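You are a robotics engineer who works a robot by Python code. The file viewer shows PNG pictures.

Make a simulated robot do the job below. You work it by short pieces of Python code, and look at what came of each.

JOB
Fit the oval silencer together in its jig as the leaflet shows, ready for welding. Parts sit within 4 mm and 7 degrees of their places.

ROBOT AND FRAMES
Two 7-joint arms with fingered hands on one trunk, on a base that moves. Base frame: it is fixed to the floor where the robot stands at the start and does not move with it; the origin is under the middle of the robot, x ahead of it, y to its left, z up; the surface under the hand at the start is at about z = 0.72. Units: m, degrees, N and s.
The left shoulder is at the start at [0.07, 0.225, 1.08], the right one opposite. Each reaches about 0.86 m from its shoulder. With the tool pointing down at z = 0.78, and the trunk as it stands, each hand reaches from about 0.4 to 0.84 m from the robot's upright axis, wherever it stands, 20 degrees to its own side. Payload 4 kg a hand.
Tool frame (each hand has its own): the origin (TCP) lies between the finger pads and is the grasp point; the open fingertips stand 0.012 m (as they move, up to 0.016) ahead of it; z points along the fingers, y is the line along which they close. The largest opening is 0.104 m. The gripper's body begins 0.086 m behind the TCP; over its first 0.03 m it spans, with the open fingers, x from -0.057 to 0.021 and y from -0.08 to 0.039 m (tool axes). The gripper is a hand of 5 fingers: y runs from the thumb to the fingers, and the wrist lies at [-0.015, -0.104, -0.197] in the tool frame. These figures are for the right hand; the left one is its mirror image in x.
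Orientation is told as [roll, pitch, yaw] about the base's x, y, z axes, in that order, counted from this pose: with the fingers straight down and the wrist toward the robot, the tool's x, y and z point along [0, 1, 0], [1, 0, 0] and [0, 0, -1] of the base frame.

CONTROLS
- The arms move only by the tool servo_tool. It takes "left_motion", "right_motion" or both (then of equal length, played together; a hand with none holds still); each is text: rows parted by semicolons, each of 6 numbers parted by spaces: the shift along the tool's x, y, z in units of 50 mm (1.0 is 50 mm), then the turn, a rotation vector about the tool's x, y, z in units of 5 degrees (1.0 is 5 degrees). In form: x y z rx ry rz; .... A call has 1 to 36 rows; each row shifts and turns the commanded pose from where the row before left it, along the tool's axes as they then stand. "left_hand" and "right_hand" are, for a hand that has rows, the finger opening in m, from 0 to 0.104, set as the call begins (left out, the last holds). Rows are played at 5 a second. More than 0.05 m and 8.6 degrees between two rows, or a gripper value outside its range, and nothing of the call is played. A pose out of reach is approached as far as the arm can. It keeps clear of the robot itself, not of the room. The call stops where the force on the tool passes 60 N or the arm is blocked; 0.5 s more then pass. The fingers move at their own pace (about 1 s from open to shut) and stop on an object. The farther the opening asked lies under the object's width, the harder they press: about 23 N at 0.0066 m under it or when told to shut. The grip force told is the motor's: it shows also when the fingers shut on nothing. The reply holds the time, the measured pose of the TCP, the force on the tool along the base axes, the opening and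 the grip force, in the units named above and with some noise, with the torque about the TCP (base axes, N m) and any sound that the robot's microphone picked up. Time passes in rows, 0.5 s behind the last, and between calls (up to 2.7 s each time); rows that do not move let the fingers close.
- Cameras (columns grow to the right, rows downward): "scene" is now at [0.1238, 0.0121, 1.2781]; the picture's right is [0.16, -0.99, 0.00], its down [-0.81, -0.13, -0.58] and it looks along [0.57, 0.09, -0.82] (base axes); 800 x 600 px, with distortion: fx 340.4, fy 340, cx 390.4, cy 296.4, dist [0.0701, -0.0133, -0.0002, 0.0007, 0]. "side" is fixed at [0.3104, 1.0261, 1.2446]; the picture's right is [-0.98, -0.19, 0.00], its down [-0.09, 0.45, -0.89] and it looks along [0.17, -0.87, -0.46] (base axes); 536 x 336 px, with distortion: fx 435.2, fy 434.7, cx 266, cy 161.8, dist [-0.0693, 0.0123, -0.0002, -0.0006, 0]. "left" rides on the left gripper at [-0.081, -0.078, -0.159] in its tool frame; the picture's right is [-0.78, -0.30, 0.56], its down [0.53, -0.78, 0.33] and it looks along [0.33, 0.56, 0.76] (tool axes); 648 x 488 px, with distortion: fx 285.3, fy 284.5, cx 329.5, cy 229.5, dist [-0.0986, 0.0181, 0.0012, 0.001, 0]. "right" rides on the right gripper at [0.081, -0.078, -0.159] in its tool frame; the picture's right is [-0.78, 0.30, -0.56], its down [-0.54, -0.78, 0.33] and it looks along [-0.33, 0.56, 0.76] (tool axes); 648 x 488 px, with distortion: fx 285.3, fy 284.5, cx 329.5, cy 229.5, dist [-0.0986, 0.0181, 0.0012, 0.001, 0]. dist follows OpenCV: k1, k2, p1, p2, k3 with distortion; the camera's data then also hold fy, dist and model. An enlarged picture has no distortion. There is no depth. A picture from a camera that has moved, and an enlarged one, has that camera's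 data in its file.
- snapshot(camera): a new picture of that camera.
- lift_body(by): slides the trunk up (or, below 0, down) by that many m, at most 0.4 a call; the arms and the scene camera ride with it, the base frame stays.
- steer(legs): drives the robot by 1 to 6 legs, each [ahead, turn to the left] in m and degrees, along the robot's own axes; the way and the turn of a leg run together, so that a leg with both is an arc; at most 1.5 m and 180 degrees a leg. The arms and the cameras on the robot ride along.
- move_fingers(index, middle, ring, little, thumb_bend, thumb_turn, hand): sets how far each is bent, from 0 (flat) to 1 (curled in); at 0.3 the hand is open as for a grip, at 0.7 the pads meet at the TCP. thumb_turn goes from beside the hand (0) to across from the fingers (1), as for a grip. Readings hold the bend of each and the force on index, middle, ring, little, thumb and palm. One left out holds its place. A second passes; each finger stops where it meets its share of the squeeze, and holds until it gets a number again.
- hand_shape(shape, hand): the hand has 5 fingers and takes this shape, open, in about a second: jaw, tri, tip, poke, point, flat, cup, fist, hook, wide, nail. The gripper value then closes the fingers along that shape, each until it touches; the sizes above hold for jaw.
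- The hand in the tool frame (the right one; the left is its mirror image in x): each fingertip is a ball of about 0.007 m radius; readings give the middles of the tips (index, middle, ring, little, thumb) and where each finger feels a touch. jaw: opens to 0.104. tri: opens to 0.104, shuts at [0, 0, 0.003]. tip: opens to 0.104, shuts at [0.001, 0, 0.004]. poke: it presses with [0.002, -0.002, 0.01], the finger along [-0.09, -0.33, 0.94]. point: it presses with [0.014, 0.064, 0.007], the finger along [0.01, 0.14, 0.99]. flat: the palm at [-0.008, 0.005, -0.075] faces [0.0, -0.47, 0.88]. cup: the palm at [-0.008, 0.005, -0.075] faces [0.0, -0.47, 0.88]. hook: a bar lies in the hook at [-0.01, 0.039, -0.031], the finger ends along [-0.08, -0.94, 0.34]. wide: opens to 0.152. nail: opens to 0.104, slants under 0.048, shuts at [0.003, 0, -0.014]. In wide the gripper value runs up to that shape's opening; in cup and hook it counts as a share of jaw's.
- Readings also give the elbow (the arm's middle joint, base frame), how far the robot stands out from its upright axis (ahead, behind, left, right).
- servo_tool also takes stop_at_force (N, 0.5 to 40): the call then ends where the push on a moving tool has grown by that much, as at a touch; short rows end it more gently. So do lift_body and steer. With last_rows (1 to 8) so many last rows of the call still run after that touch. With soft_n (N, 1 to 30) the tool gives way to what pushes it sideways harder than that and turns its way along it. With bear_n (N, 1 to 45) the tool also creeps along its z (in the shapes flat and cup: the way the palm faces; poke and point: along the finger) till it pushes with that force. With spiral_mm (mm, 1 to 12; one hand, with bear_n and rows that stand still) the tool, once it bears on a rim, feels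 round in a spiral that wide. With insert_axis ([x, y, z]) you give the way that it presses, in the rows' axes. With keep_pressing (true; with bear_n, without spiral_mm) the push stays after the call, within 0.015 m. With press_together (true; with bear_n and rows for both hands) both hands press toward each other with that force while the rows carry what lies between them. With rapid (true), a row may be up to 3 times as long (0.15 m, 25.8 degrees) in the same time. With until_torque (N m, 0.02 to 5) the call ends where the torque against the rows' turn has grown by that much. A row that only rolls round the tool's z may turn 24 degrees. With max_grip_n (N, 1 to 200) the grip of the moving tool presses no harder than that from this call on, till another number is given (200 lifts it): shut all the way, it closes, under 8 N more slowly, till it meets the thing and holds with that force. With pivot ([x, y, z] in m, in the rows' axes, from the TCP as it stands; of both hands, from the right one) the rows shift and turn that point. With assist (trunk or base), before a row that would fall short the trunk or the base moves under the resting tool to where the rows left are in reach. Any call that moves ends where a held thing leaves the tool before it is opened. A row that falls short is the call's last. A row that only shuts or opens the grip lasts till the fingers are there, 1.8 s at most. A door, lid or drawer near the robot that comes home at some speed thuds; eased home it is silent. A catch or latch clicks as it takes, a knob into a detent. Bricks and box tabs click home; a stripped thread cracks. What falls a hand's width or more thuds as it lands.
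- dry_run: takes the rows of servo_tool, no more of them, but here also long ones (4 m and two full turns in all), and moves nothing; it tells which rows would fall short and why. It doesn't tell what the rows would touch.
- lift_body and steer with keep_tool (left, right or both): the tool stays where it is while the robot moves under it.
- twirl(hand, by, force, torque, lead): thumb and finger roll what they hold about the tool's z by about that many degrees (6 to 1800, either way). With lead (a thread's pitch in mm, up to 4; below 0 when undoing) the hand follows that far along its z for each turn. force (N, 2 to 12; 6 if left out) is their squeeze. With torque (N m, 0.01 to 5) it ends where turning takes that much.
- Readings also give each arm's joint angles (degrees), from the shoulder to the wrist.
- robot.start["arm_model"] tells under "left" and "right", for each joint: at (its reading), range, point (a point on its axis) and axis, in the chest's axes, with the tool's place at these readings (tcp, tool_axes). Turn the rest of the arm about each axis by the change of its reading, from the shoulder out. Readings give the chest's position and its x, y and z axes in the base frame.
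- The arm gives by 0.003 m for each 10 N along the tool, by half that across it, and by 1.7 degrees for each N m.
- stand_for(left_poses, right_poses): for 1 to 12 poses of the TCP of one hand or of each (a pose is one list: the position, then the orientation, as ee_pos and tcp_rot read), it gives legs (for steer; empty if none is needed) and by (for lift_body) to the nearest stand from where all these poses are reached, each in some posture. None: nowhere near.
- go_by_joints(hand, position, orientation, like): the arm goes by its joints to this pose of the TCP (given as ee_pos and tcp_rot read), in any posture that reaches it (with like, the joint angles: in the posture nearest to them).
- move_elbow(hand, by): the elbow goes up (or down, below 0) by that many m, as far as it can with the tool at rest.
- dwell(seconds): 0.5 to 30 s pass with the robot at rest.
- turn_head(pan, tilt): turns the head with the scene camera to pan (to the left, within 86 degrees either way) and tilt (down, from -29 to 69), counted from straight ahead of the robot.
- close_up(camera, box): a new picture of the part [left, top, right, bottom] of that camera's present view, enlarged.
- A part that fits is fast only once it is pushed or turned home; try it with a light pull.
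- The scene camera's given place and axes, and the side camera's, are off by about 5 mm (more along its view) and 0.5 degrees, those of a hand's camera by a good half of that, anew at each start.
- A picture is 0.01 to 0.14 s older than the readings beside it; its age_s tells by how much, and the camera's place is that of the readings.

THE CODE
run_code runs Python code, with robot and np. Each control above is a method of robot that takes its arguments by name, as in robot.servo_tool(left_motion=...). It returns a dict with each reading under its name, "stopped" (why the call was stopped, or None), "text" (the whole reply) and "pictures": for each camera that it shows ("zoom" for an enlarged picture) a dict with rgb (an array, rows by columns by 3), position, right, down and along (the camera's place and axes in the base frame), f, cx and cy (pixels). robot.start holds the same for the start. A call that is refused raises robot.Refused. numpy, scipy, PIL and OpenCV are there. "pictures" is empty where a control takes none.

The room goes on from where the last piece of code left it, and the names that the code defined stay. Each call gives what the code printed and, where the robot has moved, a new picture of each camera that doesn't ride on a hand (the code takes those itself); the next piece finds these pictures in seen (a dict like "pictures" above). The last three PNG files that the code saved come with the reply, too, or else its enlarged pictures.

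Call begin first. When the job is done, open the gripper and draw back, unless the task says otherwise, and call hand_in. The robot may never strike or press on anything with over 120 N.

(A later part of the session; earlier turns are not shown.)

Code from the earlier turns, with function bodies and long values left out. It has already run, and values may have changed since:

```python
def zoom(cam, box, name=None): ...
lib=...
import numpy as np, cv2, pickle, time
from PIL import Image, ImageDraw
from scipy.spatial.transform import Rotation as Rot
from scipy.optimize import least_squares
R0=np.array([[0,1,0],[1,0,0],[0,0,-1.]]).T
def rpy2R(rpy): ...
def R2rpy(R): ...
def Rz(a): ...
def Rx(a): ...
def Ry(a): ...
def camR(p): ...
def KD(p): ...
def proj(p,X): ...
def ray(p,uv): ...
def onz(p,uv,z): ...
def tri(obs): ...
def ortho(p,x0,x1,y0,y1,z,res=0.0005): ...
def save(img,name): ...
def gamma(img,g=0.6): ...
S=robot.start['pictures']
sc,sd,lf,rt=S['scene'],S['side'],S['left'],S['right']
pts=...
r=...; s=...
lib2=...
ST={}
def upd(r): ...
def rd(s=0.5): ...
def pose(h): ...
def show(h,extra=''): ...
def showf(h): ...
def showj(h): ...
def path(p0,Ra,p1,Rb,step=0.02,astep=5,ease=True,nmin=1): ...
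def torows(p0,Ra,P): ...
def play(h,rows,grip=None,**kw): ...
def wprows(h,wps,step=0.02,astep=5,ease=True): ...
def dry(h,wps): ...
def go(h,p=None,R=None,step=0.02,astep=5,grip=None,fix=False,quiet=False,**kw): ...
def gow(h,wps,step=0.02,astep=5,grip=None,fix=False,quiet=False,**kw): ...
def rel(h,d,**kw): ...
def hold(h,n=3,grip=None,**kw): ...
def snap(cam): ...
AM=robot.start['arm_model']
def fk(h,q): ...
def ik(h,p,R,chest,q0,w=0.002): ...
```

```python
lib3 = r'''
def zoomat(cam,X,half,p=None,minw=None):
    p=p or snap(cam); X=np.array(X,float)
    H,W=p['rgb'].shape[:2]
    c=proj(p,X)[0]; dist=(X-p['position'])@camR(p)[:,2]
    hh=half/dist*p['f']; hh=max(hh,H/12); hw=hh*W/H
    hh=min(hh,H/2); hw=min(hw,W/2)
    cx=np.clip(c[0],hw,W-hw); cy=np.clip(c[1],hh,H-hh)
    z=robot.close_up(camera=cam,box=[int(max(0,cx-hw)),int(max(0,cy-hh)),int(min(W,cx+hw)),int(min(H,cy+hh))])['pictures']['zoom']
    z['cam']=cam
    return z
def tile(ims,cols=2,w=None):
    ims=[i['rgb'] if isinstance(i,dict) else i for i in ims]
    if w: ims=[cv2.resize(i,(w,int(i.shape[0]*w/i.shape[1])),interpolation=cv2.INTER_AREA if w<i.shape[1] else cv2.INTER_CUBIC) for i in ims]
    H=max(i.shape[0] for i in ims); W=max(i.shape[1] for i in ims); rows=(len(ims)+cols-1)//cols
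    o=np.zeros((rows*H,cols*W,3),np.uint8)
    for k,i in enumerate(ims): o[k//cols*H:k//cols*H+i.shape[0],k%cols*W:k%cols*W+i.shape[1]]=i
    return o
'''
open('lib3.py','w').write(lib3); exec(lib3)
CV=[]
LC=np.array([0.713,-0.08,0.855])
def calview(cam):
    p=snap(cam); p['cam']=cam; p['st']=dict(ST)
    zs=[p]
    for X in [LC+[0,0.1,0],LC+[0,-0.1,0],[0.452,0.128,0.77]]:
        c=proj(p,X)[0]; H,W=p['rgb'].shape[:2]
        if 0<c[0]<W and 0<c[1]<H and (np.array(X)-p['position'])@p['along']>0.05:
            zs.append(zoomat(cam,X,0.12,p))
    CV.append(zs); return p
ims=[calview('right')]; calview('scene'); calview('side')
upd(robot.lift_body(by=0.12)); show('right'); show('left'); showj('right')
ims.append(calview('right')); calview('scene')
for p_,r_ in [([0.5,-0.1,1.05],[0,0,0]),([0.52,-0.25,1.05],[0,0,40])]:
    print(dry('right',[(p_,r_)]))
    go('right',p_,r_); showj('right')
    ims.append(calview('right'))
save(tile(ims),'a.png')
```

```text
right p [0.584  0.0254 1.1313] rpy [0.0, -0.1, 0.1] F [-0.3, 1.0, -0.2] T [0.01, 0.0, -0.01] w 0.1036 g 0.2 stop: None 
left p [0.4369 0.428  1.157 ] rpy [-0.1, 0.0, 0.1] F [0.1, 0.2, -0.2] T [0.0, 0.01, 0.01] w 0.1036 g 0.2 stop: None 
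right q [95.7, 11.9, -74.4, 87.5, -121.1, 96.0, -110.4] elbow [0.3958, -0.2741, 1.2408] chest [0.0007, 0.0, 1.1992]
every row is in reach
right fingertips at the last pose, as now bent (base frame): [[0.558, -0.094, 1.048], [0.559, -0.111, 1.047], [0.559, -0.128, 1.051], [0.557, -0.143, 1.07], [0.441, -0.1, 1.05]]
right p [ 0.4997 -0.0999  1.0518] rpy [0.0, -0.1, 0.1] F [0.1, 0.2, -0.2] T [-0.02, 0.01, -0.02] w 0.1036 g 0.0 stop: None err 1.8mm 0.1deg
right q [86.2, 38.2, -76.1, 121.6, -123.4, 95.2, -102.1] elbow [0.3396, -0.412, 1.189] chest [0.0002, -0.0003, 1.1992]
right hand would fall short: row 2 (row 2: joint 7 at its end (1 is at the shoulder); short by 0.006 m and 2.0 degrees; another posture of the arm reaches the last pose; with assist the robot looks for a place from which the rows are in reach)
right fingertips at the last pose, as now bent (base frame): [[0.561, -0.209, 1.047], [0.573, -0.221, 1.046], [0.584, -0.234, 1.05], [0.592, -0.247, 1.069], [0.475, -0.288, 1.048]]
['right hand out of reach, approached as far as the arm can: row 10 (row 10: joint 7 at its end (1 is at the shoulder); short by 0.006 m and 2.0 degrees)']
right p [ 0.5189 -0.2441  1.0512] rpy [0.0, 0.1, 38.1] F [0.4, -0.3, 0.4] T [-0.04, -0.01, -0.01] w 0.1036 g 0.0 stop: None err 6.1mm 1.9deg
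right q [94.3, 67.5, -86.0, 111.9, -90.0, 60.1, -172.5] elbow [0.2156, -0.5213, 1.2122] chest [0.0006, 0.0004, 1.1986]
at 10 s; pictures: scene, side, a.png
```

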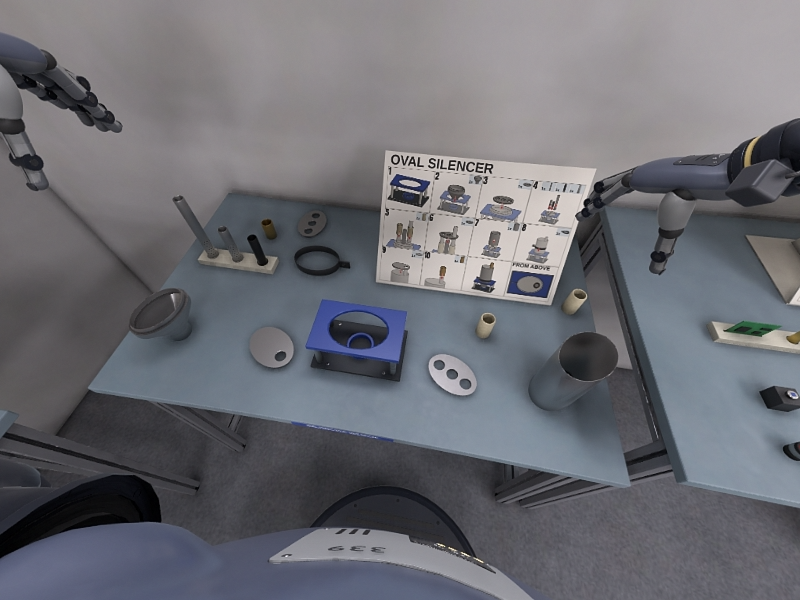

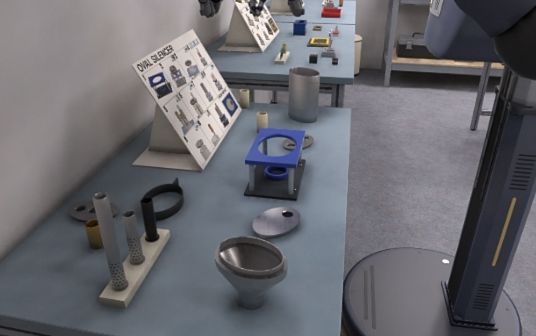

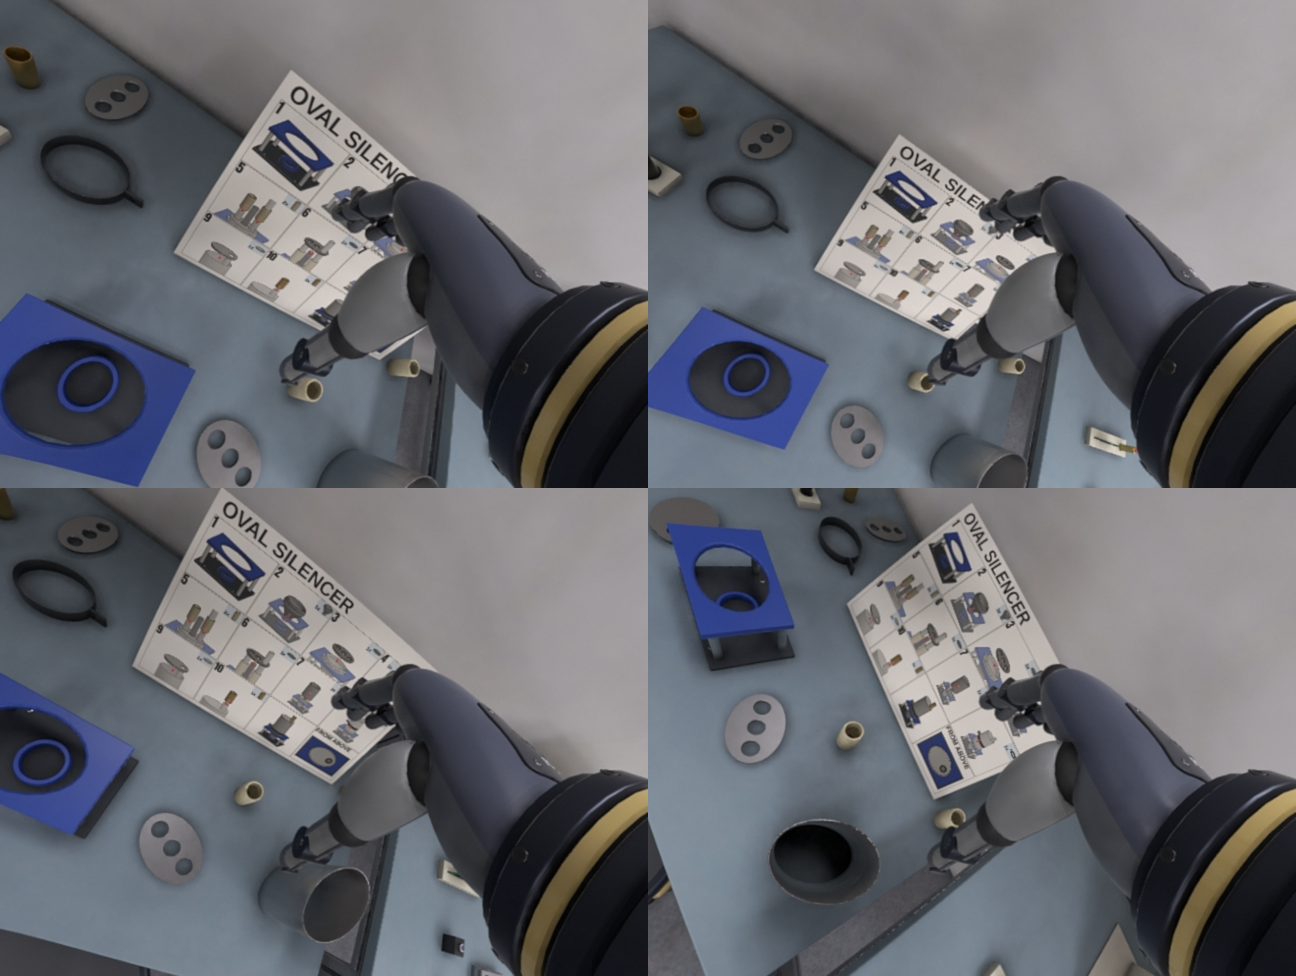

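```python
for zs in CV:
    p=zs[0]
    if p['cam']!='right': 
        print(p['cam'],p['position'],p['st']['chest position'],p['along']); continue
    st=p['st']; t=np.array(st['right_ee_pos']); R=rpy2R(st['right_tcp_rot'])
    a,B,pts=fk('right',st['right_joint angles']); a=a+st['chest position']
    print('cam in tool',R.T@(p['position']-t),np.degrees(Rot.from_matrix(R.T@camR(p)).as_rotvec()),' fk-read',a-t,' cam in fk',B.T@(p['position']-a), 'elb',pts[3]+st['chest position']-st['right_elbow'])
for i in range(3):
    rd(); show('right'); print(snap('right')['position'])
    hold('right',2); show('right'); print(snap('right')['position'])
```

```text
cam in tool [ 0.0828 -0.078  -0.1583] [-38.6851  38.2239 143.7823]  fk-read [-0.0004  0.0008 -0.0017]  cam in fk [ 0.0821 -0.0783 -0.1597] elb [ 0.0014  0.0004 -0.0017]
scene [0.1238 0.0121 1.2781] [-0.0001, 0.0003, 1.079] [ 0.5709  0.0918 -0.8159]
side [0.3104 1.0261 1.2446] [-0.0001, 0.0003, 1.079] [ 0.1665 -0.8712 -0.4619]
cam in tool [ 0.0813 -0.0773 -0.1589] [-38.6457  38.3312 143.7607]  fk-read [ 0.0011 -0.0007  0.0006]  cam in fk [ 0.0819 -0.0787 -0.1583] elb [-0.0006 -0.0003 -0.0038]
scene [0.1243 0.0122 1.3976] [0.0007, 0.0, 1.1992] [ 0.5706  0.0918 -0.8161]
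cam in tool [ 0.0814 -0.0783 -0.1589] [-38.5428  38.3817 143.6402]  fk-read [ 0.0007 -0.0003 -0.0004]  cam in fk [ 0.0814 -0.0794 -0.1593] elb [ 0.0015 -0.0023 -0.003 ]
cam in tool [ 0.0814 -0.0775 -0.1591] [-38.5847  38.4026 143.6182]  fk-read [0.0009 0.0007 0.0005]  cam in fk [ 0.0816 -0.0784 -0.1587] elb [-0.001  -0.0007 -0.0014]
right p [ 0.5178 -0.2438  1.0496] rpy [0.0, 0.1, 38.1] F [-0.5, -0.3, 0.8] T [0.01, -0.01, 0.02] w 0.1036 g 0.1 stop: None 
[ 0.4077 -0.2294  1.2096]
right p [ 0.5178 -0.2438  1.0495] rpy [0.0, 0.1, 38.1] F [-0.9, -0.2, 0.2] T [0.04, 0.02, 0.02] w 0.1036 g 0.0 stop: None 
[ 0.4077 -0.2294  1.2095]
right p [ 0.5178 -0.2439  1.0494] rpy [0.0, 0.1, 38.1] F [-0.2, -0.4, -0.5] T [0.02, -0.02, 0.02] w 0.1036 g 0.2 stop: None 
[ 0.4077 -0.2295  1.2095]
right p [ 0.5178 -0.2439  1.0494] rpy [0.0, 0.1, 38.1] F [-0.9, 0.0, 0.0] T [0.01, -0.03, 0.02] w 0.1036 g 0.0 stop: None 
[ 0.4077 -0.2295  1.2095]
right p [ 0.5178 -0.2439  1.0495] rpy [0.0, 0.1, 38.1] F [-0.5, 0.1, -0.1] T [0.0, 0.0, 0.04] w 0.1036 g 0.0 stop: None 
[ 0.4077 -0.2295  1.2095]
right p [ 0.5178 -0.2439  1.0494] rpy [0.0, 0.1, 38.1] F [0.0, 0.2, 0.7] T [0.02, -0.02, 0.01] w 0.1036 g 0.0 stop: None 
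[ 0.4077 -0.2295  1.2095]
at 13 s; pictures: scene, side
```

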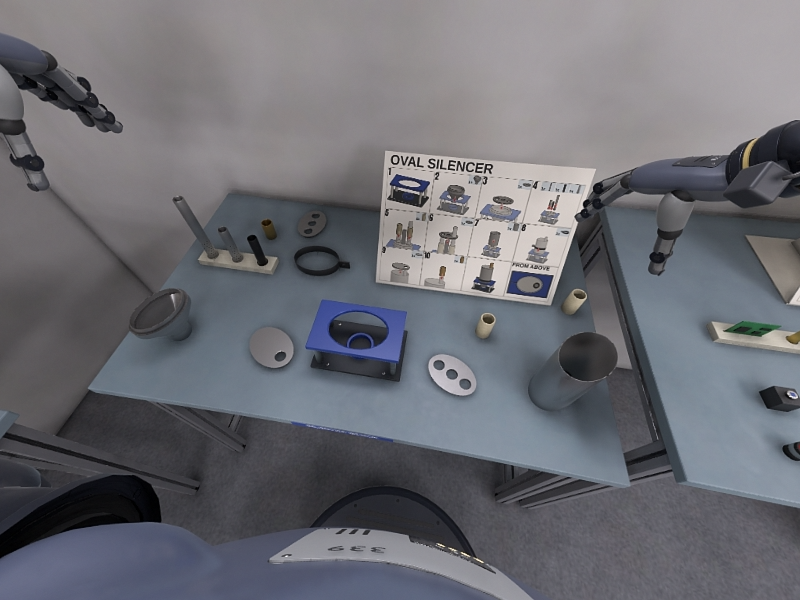

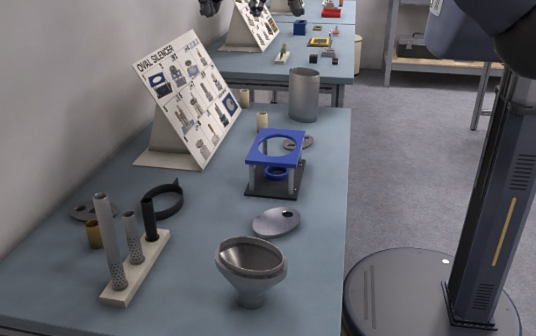

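```python
def scan(h,p,rpy,cz,seeds=None):
    out=[]
    for sgn in (1,-1):
        best=None
        for k in range(3):
            q0=np.array([[50,45,-30,100],[80,40,-70,100],[20,70,0,110]][k]+[0,0,0],float)
            for q5 in (-60,60):
                q0[4:]=[q5,60*sgn,0]
                q,e,m=ik(h,np.array(p),rpy2R(rpy) if np.ndim(rpy)==1 else rpy,np.array([0,0,cz]),q0)
                if e<0.05 and q[5]*sgn>0 and (best is None or m>best[1]): best=(q,m)
        out.append('--' if best is None else '%s m%.0f'%(np.round(best[0]).astype(int),best[1]))
    return out
for h,p,yaws in [('right',[0.45,0.128,0.85],[-45,0,45,90]),('right',[0.43,-0.27,0.87],[-90,-45,0,45,90]),('left',[0.45,0.128,0.85],[-135,-90,-45,0,45,90]),('left',[0.43,0.52,0.82],[-90,0,90,135])]:
    for y in yaws: print(h,p,y,scan(h,p,[0,0,y],1.2))
```

```text
right [0.45, 0.128, 0.85] -45 ['[  83  -19 -112   75 -114   99  -37] m4', '[  77  -17 -105   75   57 -105  140] m6']
right [0.45, 0.128, 0.85] 0 ['[  84   -6 -112   95 -134   81  -67] m17', '[ 69  -2 -98  95  32 -92 100] m21']
right [0.45, 0.128, 0.85] 45 ['--', '[ 59  10 -84 100  34 -68  46] m33']
right [0.45, 0.128, 0.85] 90 ['[  52    8  -68   87 -115   67  156] m16', '[ 60  11 -79  87  73 -58 -21] m34']
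right [0.43, -0.27, 0.87] -90 ['[  97   39 -125  116 -107   97  -12] m18', '[  90   43 -115  116   69 -103  166] m6']
right [0.43, -0.27, 0.87] -45 ['[  84   56 -112  130 -141   94  -53] m14', '[ 68  58 -94 130  34 -99 120] m14']
right [0.43, -0.27, 0.87] 0 ['[  45   74  -71  133 -150   64 -110] m11', '[ 35  72 -59 133  30 -66  67] m11']
right [0.43, -0.27, 0.87] 45 ['[   1   40    2  121 -120   81  157] m15', '[ 26  76 -46 121  73 -44  -5] m23']
right [0.43, -0.27, 0.87] 90 ['[ 57  70 -73 104 -70  61 112] m40', '[ 40  67 -51 104 104 -68 -66] m40']
left [0.45, 0.128, 0.85] -135 ['[ 73  38 -92  87 -65  76  87] m39', '[ 66  38 -81  87 109 -82 -91] m33']
left [0.45, 0.128, 0.85] -90 ['[ 60  51 -79 104 -85  55 134] m38', '[ 50  48 -65 104  89 -62 -46] m40']
left [0.45, 0.128, 0.85] -45 ['--', '[ 43  53 -64 121  48 -56  19] m23']
left [0.45, 0.128, 0.85] 0 ['[  74   44 -104  126 -153   77  -85] m11', '[ 54  45 -82 126  23 -84  81] m18']
left [0.45, 0.128, 0.85] 45 ['[  94   21 -124  117 -124   90  -31] m23', '[  82   27 -111  117   48 -101  141] m14']
left [0.45, 0.128, 0.85] 90 ['[  95   13 -124   99  -93   94   -4] m21', '[  76   20 -101  100   69 -114  172] m0']
left [0.43, 0.52, 0.82] -90 ['[ 56  72 -77  59 -52  81  65] m34', '[  36   68  -45   59  114  -87 -111] m28']
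left [0.43, 0.52, 0.82] 0 ['[ -25  100  -20  100 -125    9 -135] m37', '[ 13  93 -51 100  66 -17  27] m44']
left [0.43, 0.52, 0.82] 90 ['[  65   75  -94  102 -134   86  -52] m29', '[ 47  74 -72 102  42 -89 125] m26']
left [0.43, 0.52, 0.82] 135 ['[  79   64 -108   83 -106   96  -22] m19', '[  71   64  -97   83   70 -100  157] m15']
at 13 s; pictures: none, as the robot has not moved
```

```python
go('right',[0.52,-0.24,1.14],[0,0,25]); showj('right')
q,e,m=ik('right',np.array([0.52,-0.24,1.14]),rpy2R([0,0,25]),np.array([0,0,1.2]),np.array([80,60,-80,110,80,-70,20.]))
print(q,e,m)
try:
    r=upd(robot.go_by_joints(hand='right',position=[0.52,-0.24,1.14],orientation=[0,0,25],like=[float(x) for x in q])); show('right'); showj('right')
except robot.Refused as e: print('refused',e)
```

```text
right p [ 0.5205 -0.2409  1.1421] rpy [0.2, 0.0, 25.1] F [0.0, -0.1, -0.3] T [-0.01, 0.0, 0.01] w 0.1036 g 0.1 stop: None err 2.3mm 0.2deg
right q [104.3, 63.8, -82.1, 111.2, -91.3, 72.9, -155.1] elbow [0.2258, -0.5135, 1.2443] chest [0.0012, 0.0001, 1.2021]
[100.1086  63.3997 -76.9233 111.4654  87.1717 -75.0986  25.1776] 2.0064676013741526e-05 32.534562560552686
right p [ 0.5185 -0.239   1.1383] rpy [0.2, 0.0, 25.1] F [0.3, -0.3, -0.3] T [-0.01, 0.04, 0.02] w 0.1037 g 0.0 stop: None 
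right q [101.2, 63.6, -78.3, 111.4, 87.8, -74.5, 25.0] elbow [0.2306, -0.5094, 1.2363] chest [0.0006, -0.0003, 1.199]
at 20 s; pictures: scene, side
```

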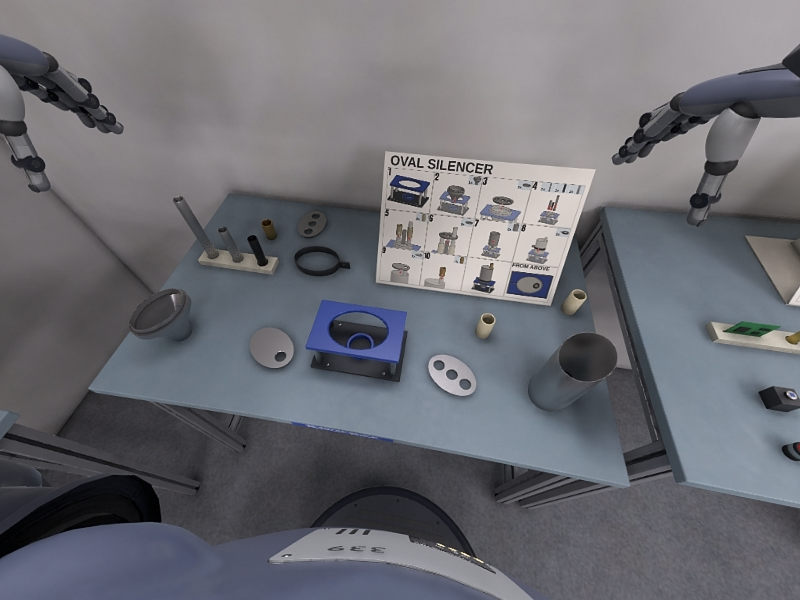

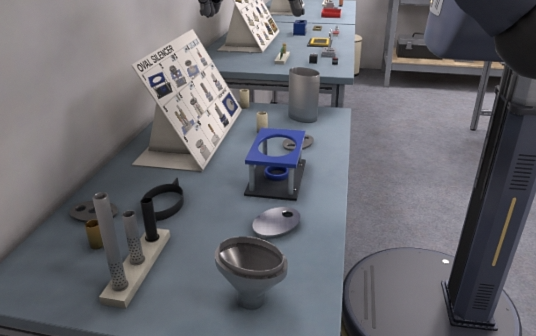

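```python
def ok(h,wps):
    t=dry(h,wps); g=t.startswith('every row')
    if not g: print('DRY:',t.split('\n')[0])
    return g
ims=[calview('right')]; calview('scene')
for p_,r_ in [([0.52,-0.3,1.0],[0,0,70]),([0.55,-0.2,1.0],[0,-25,20]),([0.5,-0.12,0.98],[0,0,0]),([0.55,-0.05,1.0],[0,10,-35]),([0.58,-0.15,1.03],[-25,0,10])]:
    if ok('right',[(p_,r_)]):
        go('right',p_,r_); showj('right'); rd()
        ims.append(calview('right'))
save(tile(ims,3,500),'a.png')
```

```text
right p [ 0.5227 -0.3017  1.0016] rpy [-0.2, 0.2, 69.7] F [0.1, 0.7, 0.1] T [0.0, 0.01, 0.03] w 0.1037 g 0.0 stop: None err 3.6mm 0.4deg
right q [79.9, 67.4, -77.7, 94.1, 112.8, -67.1, -48.5] elbow [0.2122, -0.5215, 1.1821] chest [-0.0001, -0.0005, 1.2039]
right p [ 0.5494 -0.1992  1.0015] rpy [0.1, -25.0, 20.0] F [0.0, -1.0, -0.2] T [-0.02, 0.04, -0.02] w 0.1037 g 0.0 stop: None err 1.8mm 0.1deg
right q [65.6, 67.8, -75.9, 125.8, 27.7, -44.0, 60.0] elbow [0.2009, -0.5234, 1.1496] chest [0.0004, -0.0007, 1.2029]
right p [ 0.4984 -0.1197  0.9786] rpy [0.1, 0.2, 0.3] F [-0.3, 0.3, -0.7] T [-0.04, -0.03, 0.02] w 0.1037 g 0.0 stop: None err 2.1mm 0.4deg
right q [72.6, 42.4, -75.6, 123.6, 44.7, -90.4, 75.6] elbow [0.3177, -0.4357, 1.1302] chest [0.0004, -0.0007, 1.2029]
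right p [ 0.551  -0.0519  1.0001] rpy [0.1, 10.0, -35.3] F [-0.5, 0.9, 0.7] T [0.01, 0.0, 0.04] w 0.1037 g 0.1 stop: None err 2.1mm 0.3deg
right q [84.4, 19.5, -82.0, 94.9, 59.0, -104.8, 105.2] elbow [0.387, -0.3169, 1.1795] chest [0.0, -0.0004, 1.2072]
right p [ 0.5791 -0.1478  1.0307] rpy [-25.1, 0.2, 10.1] F [0.7, -0.2, 0.7] T [0.02, 0.01, 0.0] w 0.1037 g 0.0 stop: None err 2.5mm 0.2deg
right q [96.1, 33.0, -95.3, 106.6, 50.9, -89.3, 56.2] elbow [0.3549, -0.3865, 1.2323] chest [-0.0007, 0.0007, 1.2031]
at 36 s; pictures: scene, side, a.png
```

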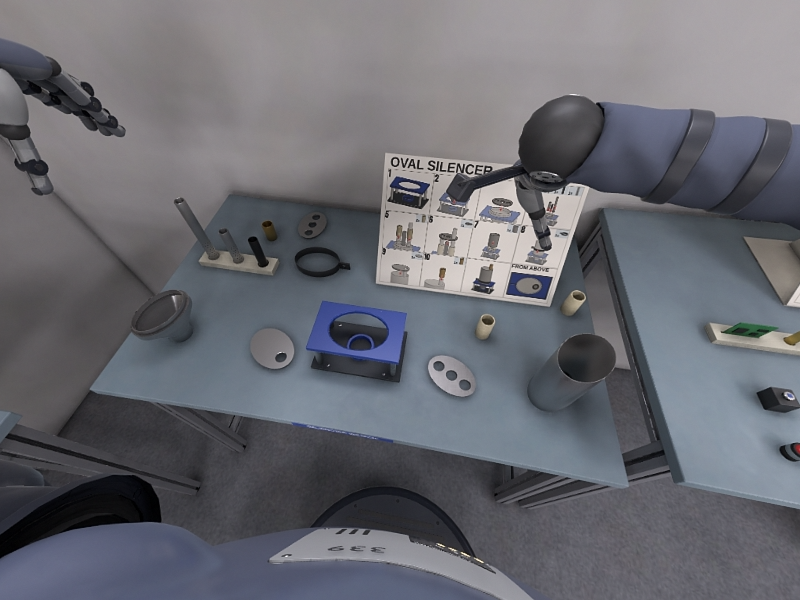

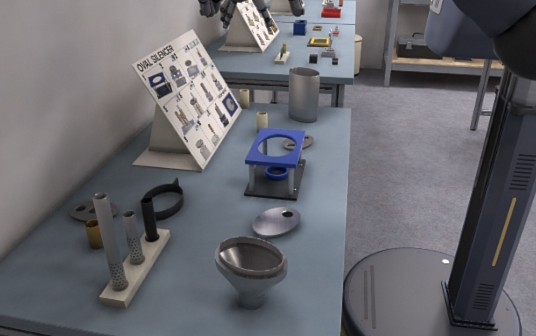

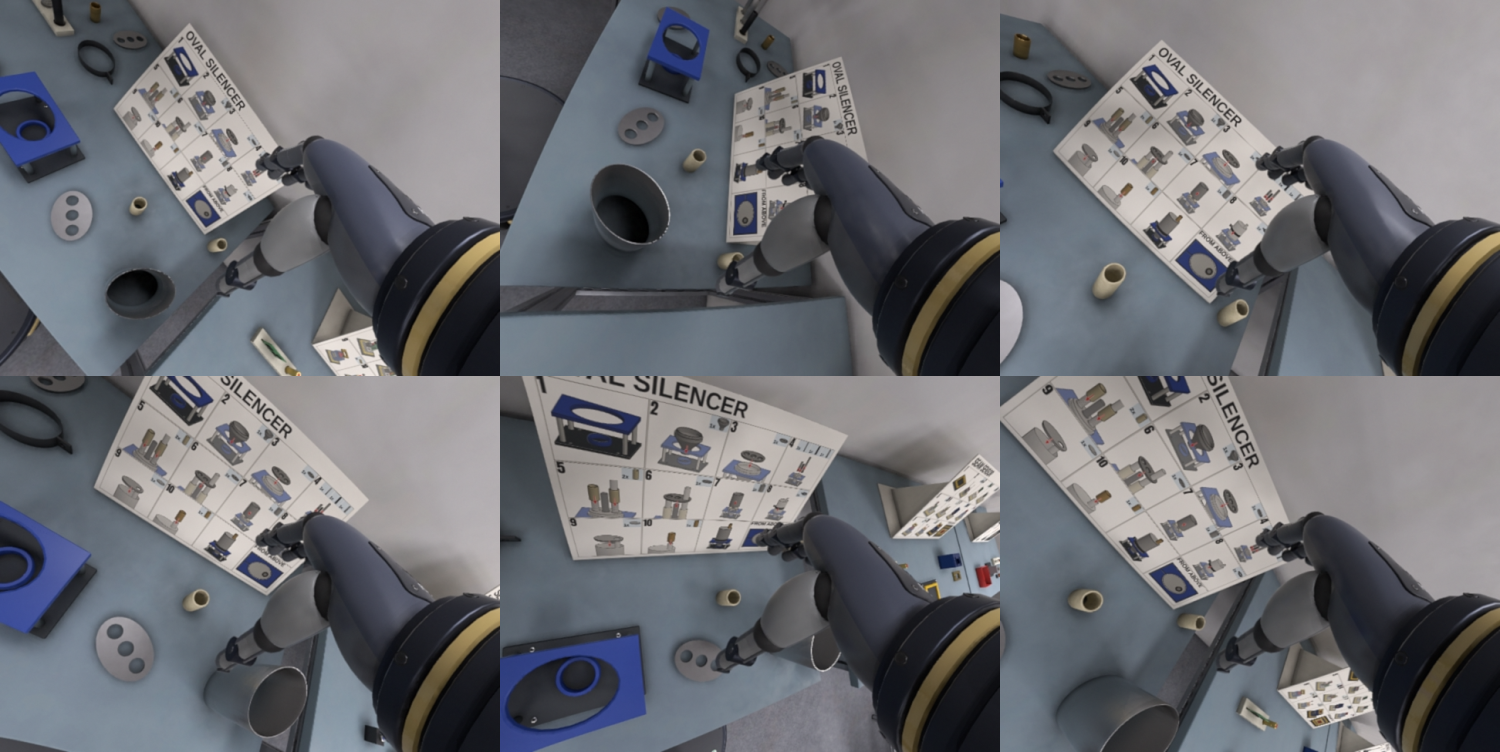

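```python
LO=np.array([0.6357,0.1295,0.7294]); LU=np.array([0,-1.,0]); LV=np.array([0.1547,0,0.2513]); LV/=np.linalg.norm(LV)
def leaf(p,u0,u1,v0,v1,res,plane=None):
    O,U,V=plane or (LO,LU,LV)
    us=np.arange(u0,u1,res); vs=np.arange(v1,v0,-res); UU,VV=np.meshgrid(us,vs)
    uv=proj(p,O+UU.ravel()[:,None]*U+VV.ravel()[:,None]*V).astype(np.float32)
    return cv2.remap(p['rgb'],uv[:,0].reshape(UU.shape),uv[:,1].reshape(UU.shape),cv2.INTER_CUBIC)
def panel(i,j,cam='right'):
    u=0.01+0.1*j+0.05; v=0.01+0.083*(2-i)+0.041
    z=zoomat(cam,LO+u*LU+v*LV,0.065)
    return leaf(z,u-0.055,u+0.055,v-0.048,v+0.048,0.00018)
save(tile([panel(0,2),panel(1,0),panel(1,1),panel(1,3),panel(2,2),panel(2,3)],3),'a.png')
go('right',[0.5,-0.3,1.05],[0,0,20]); rd(); calview('scene')
save(tile([panel(0,3),panel(0,1),panel(2,0),panel(2,1)],2),'b.png')
ims=[]
for p_,r_ in [([0.5,0.3,1.05],[0,0,-45]),([0.52,0.2,1.0],[0,0,-80]),([0.5,0.1,1.0],[0,-25,-30]),([0.5,0.12,1.0],[0,0,0]),([0.55,0.05,1.02],[0,0,25]),([0.58,0.15,1.03],[25,0,-20])]:
    if ok('left',[(p_,r_)]):
        go('left',p_,r_); showj('left'); rd()
        ims.append(calview('left'))
save(tile(ims,3,500),'c.png')
```

```text
right p [ 0.5002 -0.2993  1.0509] rpy [-0.1, -0.2, 19.7] F [-0.6, -0.5, 0.1] T [0.0, 0.02, 0.0] w 0.1037 g 0.1 stop: None err 1.2mm 0.4deg
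left p [0.4983 0.2992 1.0506] rpy [0.0, 0.1, -44.9] F [-0.3, 1.2, -0.5] T [-0.01, -0.03, -0.01] w 0.1036 g 0.1 stop: None err 2.0mm 0.1deg
left q [40.6, 58.0, -16.5, 109.7, 82.5, -87.5, -11.7] elbow [0.202, 0.5002, 1.0821] chest [0.0007, 0.0008, 1.2052]
left p [0.52   0.1994 0.9993] rpy [0.0, 0.0, -80.2] F [-0.5, -0.3, -0.8] T [-0.02, 0.0, -0.01] w 0.1036 g 0.0 stop: None err 0.9mm 0.2deg
left q [49.1, 40.7, -29.6, 96.9, 86.5, -93.3, -40.8] elbow [0.2757, 0.4351, 1.0534] chest [0.0009, 0.0007, 1.2052]
left p [0.5002 0.1008 0.9998] rpy [0.0, -25.1, -29.8] F [0.6, 0.2, -0.4] T [-0.02, 0.02, 0.02] w 0.1036 g 0.0 stop: None err 0.8mm 0.2deg
left q [22.2, 32.4, -25.4, 133.0, 29.0, -70.5, 19.9] elbow [0.1967, 0.397, 0.9485] chest [0.0008, 0.0009, 1.2052]
left p [0.4992 0.1198 1.0014] rpy [0.1, 0.0, -0.3] F [-1.0, -0.4, -0.5] T [-0.06, 0.01, 0.02] w 0.1035 g 0.0 stop: None err 1.6mm 0.3deg
left q [39.8, 18.2, -31.8, 123.7, 18.9, -115.1, 40.3] elbow [0.2848, 0.3183, 0.9732] chest [0.0007, 0.0009, 1.2052]
left p [0.55   0.0494 1.0186] rpy [-0.1, 0.2, 25.1] F [1.0, 0.3, -0.1] T [0.02, 0.0, 0.03] w 0.1035 g 0.0 stop: None err 1.5mm 0.2deg
left q [71.5, 16.6, -66.3, 102.4, 35.7, -115.2, 88.3] elbow [0.3747, 0.3031, 1.1138] chest [0.0007, 0.0007, 1.205]
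left p [0.5792 0.1517 1.0308] rpy [25.2, -0.3, -19.7] F [-1.2, 0.1, -0.2] T [0.01, -0.01, -0.02] w 0.1035 g 0.0 stop: None err 2.0mm 0.5deg
left q [85.0, 37.1, -82.4, 109.8, 44.5, -88.5, 42.5] elbow [0.3429, 0.409, 1.185] chest [0.0011, 0.0002, 1.208]
at 58 s; pictures: scene, side, a.png, b.png, c.png
```

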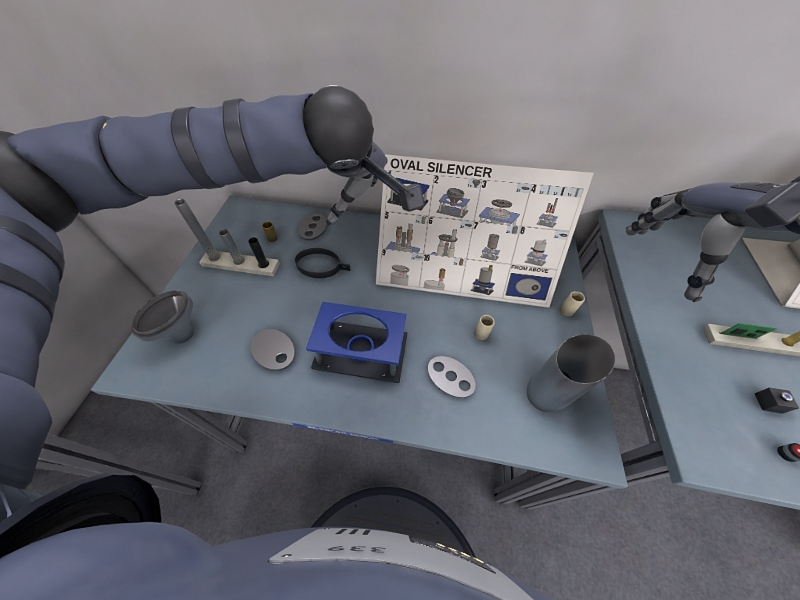

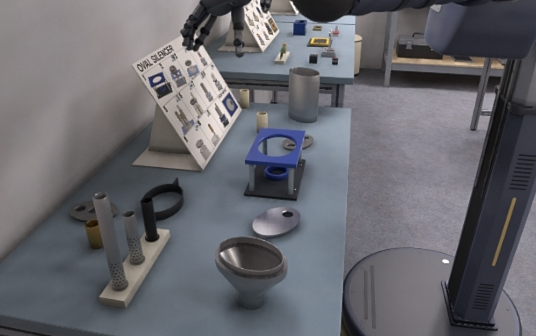

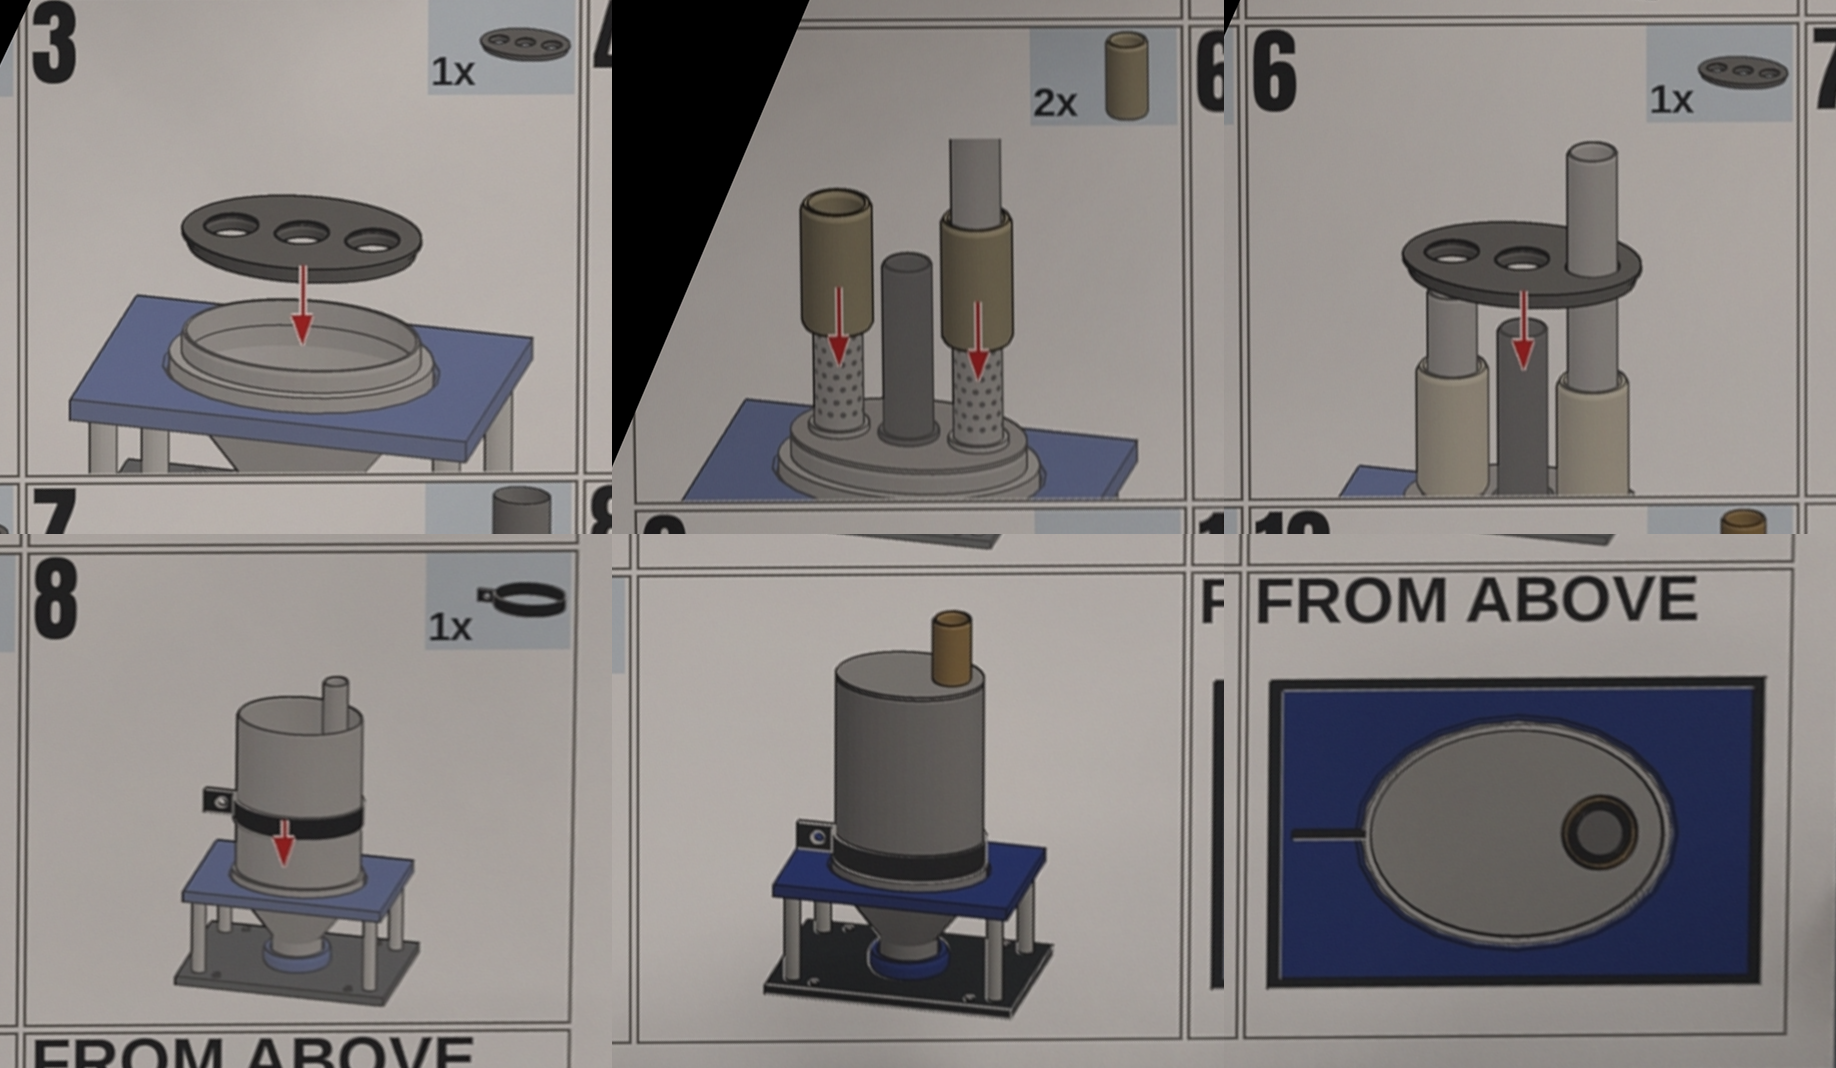

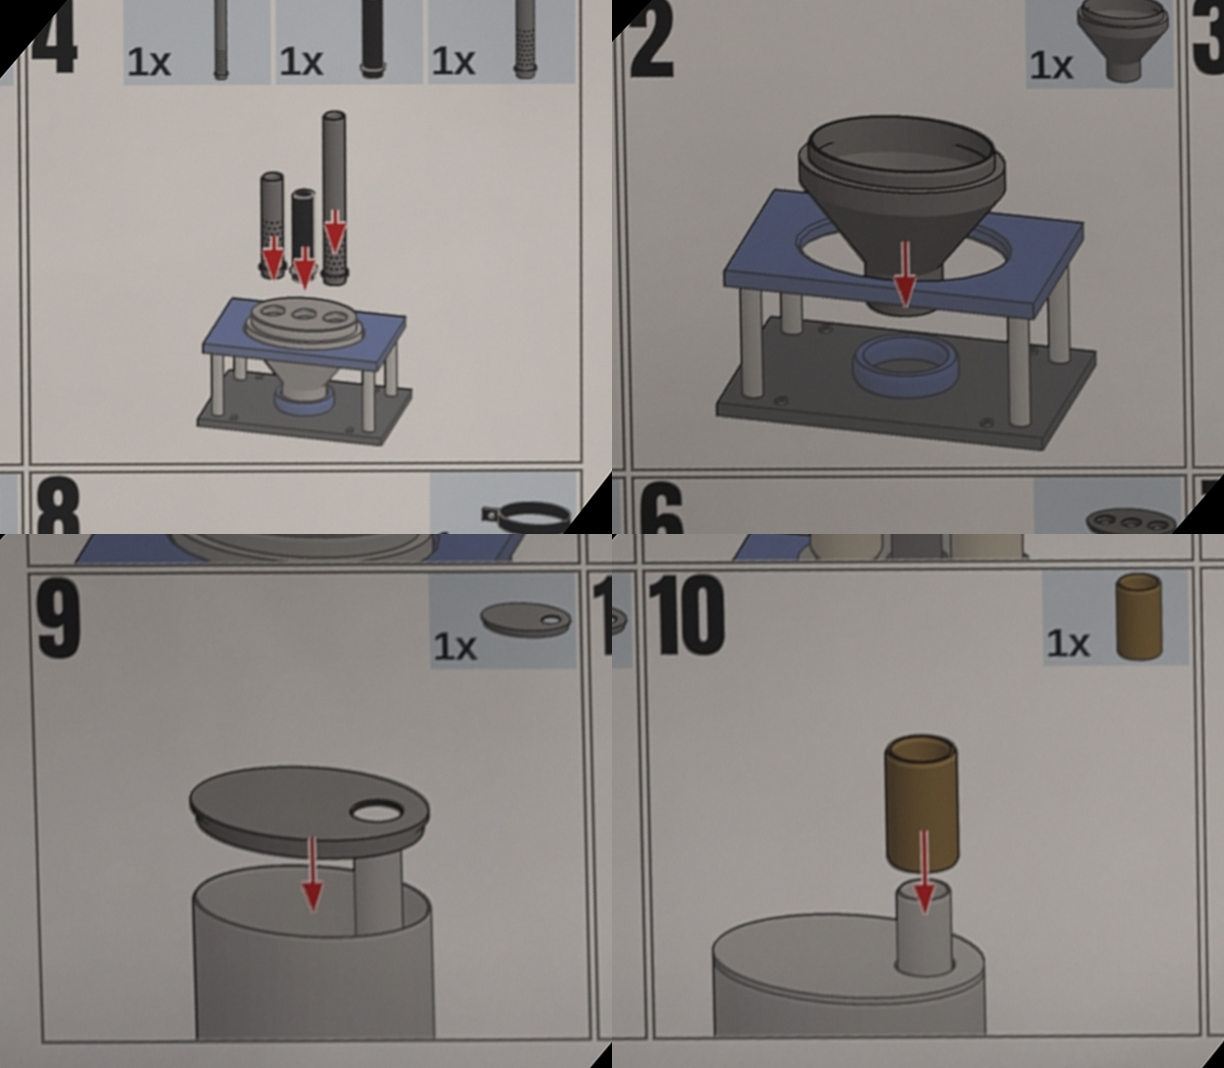

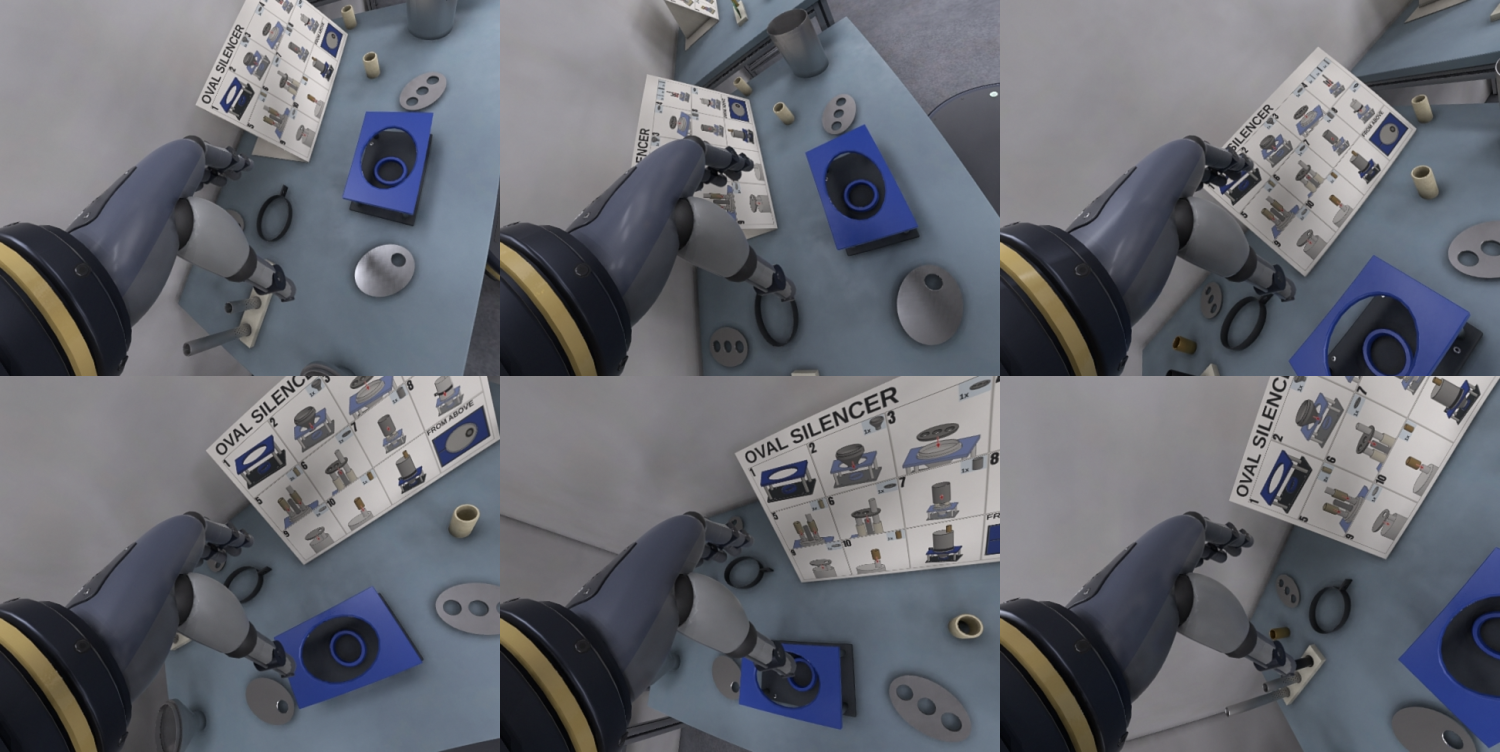

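```python
go('left',[0.5,0.45,1.08],[0,0,-10]); showj('left'); rd(); calview('left')
for pan,tilt in [(16,54),(-5,45),(30,60),(16,45)]:
    upd(robot.turn_head(pan=pan,tilt=tilt)); rd(); calview('scene')
zs=zoomat('side',LC,0.16); 
pref=zoomat('scene',LC,0.17)
RES=0.0005; U0,U1,V0,V1=-0.02,0.44,-0.02,0.32
def prep(p):
    g=leaf(p,U0,U1,V0,V1,RES).astype(np.float32).mean(2)
    m=leaf({**p,'rgb':np.full(p['rgb'].shape,255,np.uint8)},U0,U1,V0,V1,RES)[:,:,0]>250
    return cv2.GaussianBlur(g,(0,0),1.0)-cv2.GaussianBlur(g,(0,0),8),m
ref,_=prep(pref)
mask=np.zeros(ref.shape,np.uint8); mask[70:-60,65:-65]=1
F=cv2.goodFeaturesToTrack(ref,200,0.02,25,mask=mask,blockSize=15)[:,0].round().astype(int)
def px2X(f): return LO+(U0+f[0]*RES)*LU+(V1-f[1]*RES)*LV
OBS=[]
for vi,zz in enumerate(CV):
    n=0
    for z in zz[1:3]:
        g,m=prep(z)
        for fi,(x,y) in enumerate(F):
            h=18; s=26
            if y-h-s<0 or x-h-s<0: continue
            T=ref[y-h:y+h+1,x-h:x+h+1]; I=g[y-h-s:y+h+s+1,x-h-s:x+h+s+1]
            if I.shape!=(2*(h+s)+1,)*2 or not m[y-h-10:y+h+11,x-h-10:x+h+11].all(): continue
            c=cv2.matchTemplate(I,T,cv2.TM_CCOEFF_NORMED); _,mx,_,(i,j)=cv2.minMaxLoc(c)
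            if mx<0.85 or not(0<i<2*s and 0<j<2*s): continue
            dx=0.5*(c[j,i-1]-c[j,i+1])/(c[j,i-1]-2*c[j,i]+c[j,i+1]); dy=0.5*(c[j-1,i]-c[j+1,i])/(c[j-1,i]-2*c[j,i]+c[j+1,i])
            X=px2X((x+i-s+dx,y+j-s+dy)); d=(X-z['position'])@camR(z)
            OBS.append((vi,fi,d[0]/d[2],d[1]/d[2])); n+=1
    print(vi,zz[0]['cam'],n,end='; ')
OBS=np.array(OBS); print(len(F))
```

```text
left p [0.5004 0.4502 1.0822] rpy [0.2, 0.3, -10.3] F [0.4, -0.2, 0.1] T [0.01, -0.01, 0.03] w 0.1035 g 0.1 stop: None err 2.2mm 0.5deg
left q [78.9, 86.5, -64.4, 103.7, 88.1, -67.8, 7.5] elbow [0.1112, 0.5538, 1.2049] chest [-0.0001, 0.0013, 1.2012]
0 right 81; 1 scene 120; 2 side 32; 3 right 117; 4 scene 135; 5 right 131; 6 right 128; 7 right 140; 8 scene 135; 9 right 115; 10 right 145; 11 right 138; 12 right 167; 13 right 160; 14 scene 136; 15 left 174; 16 left 114; 17 left 139; 18 left 163; 19 left 190; 20 left 81; 21 left 42; 22 scene 136; 23 scene 147; 24 scene 119; 25 scene 140; 154
at 69 s; pictures: scene, side, 211_zoom.png, 213_zoom.png, 215_zoom.png
```

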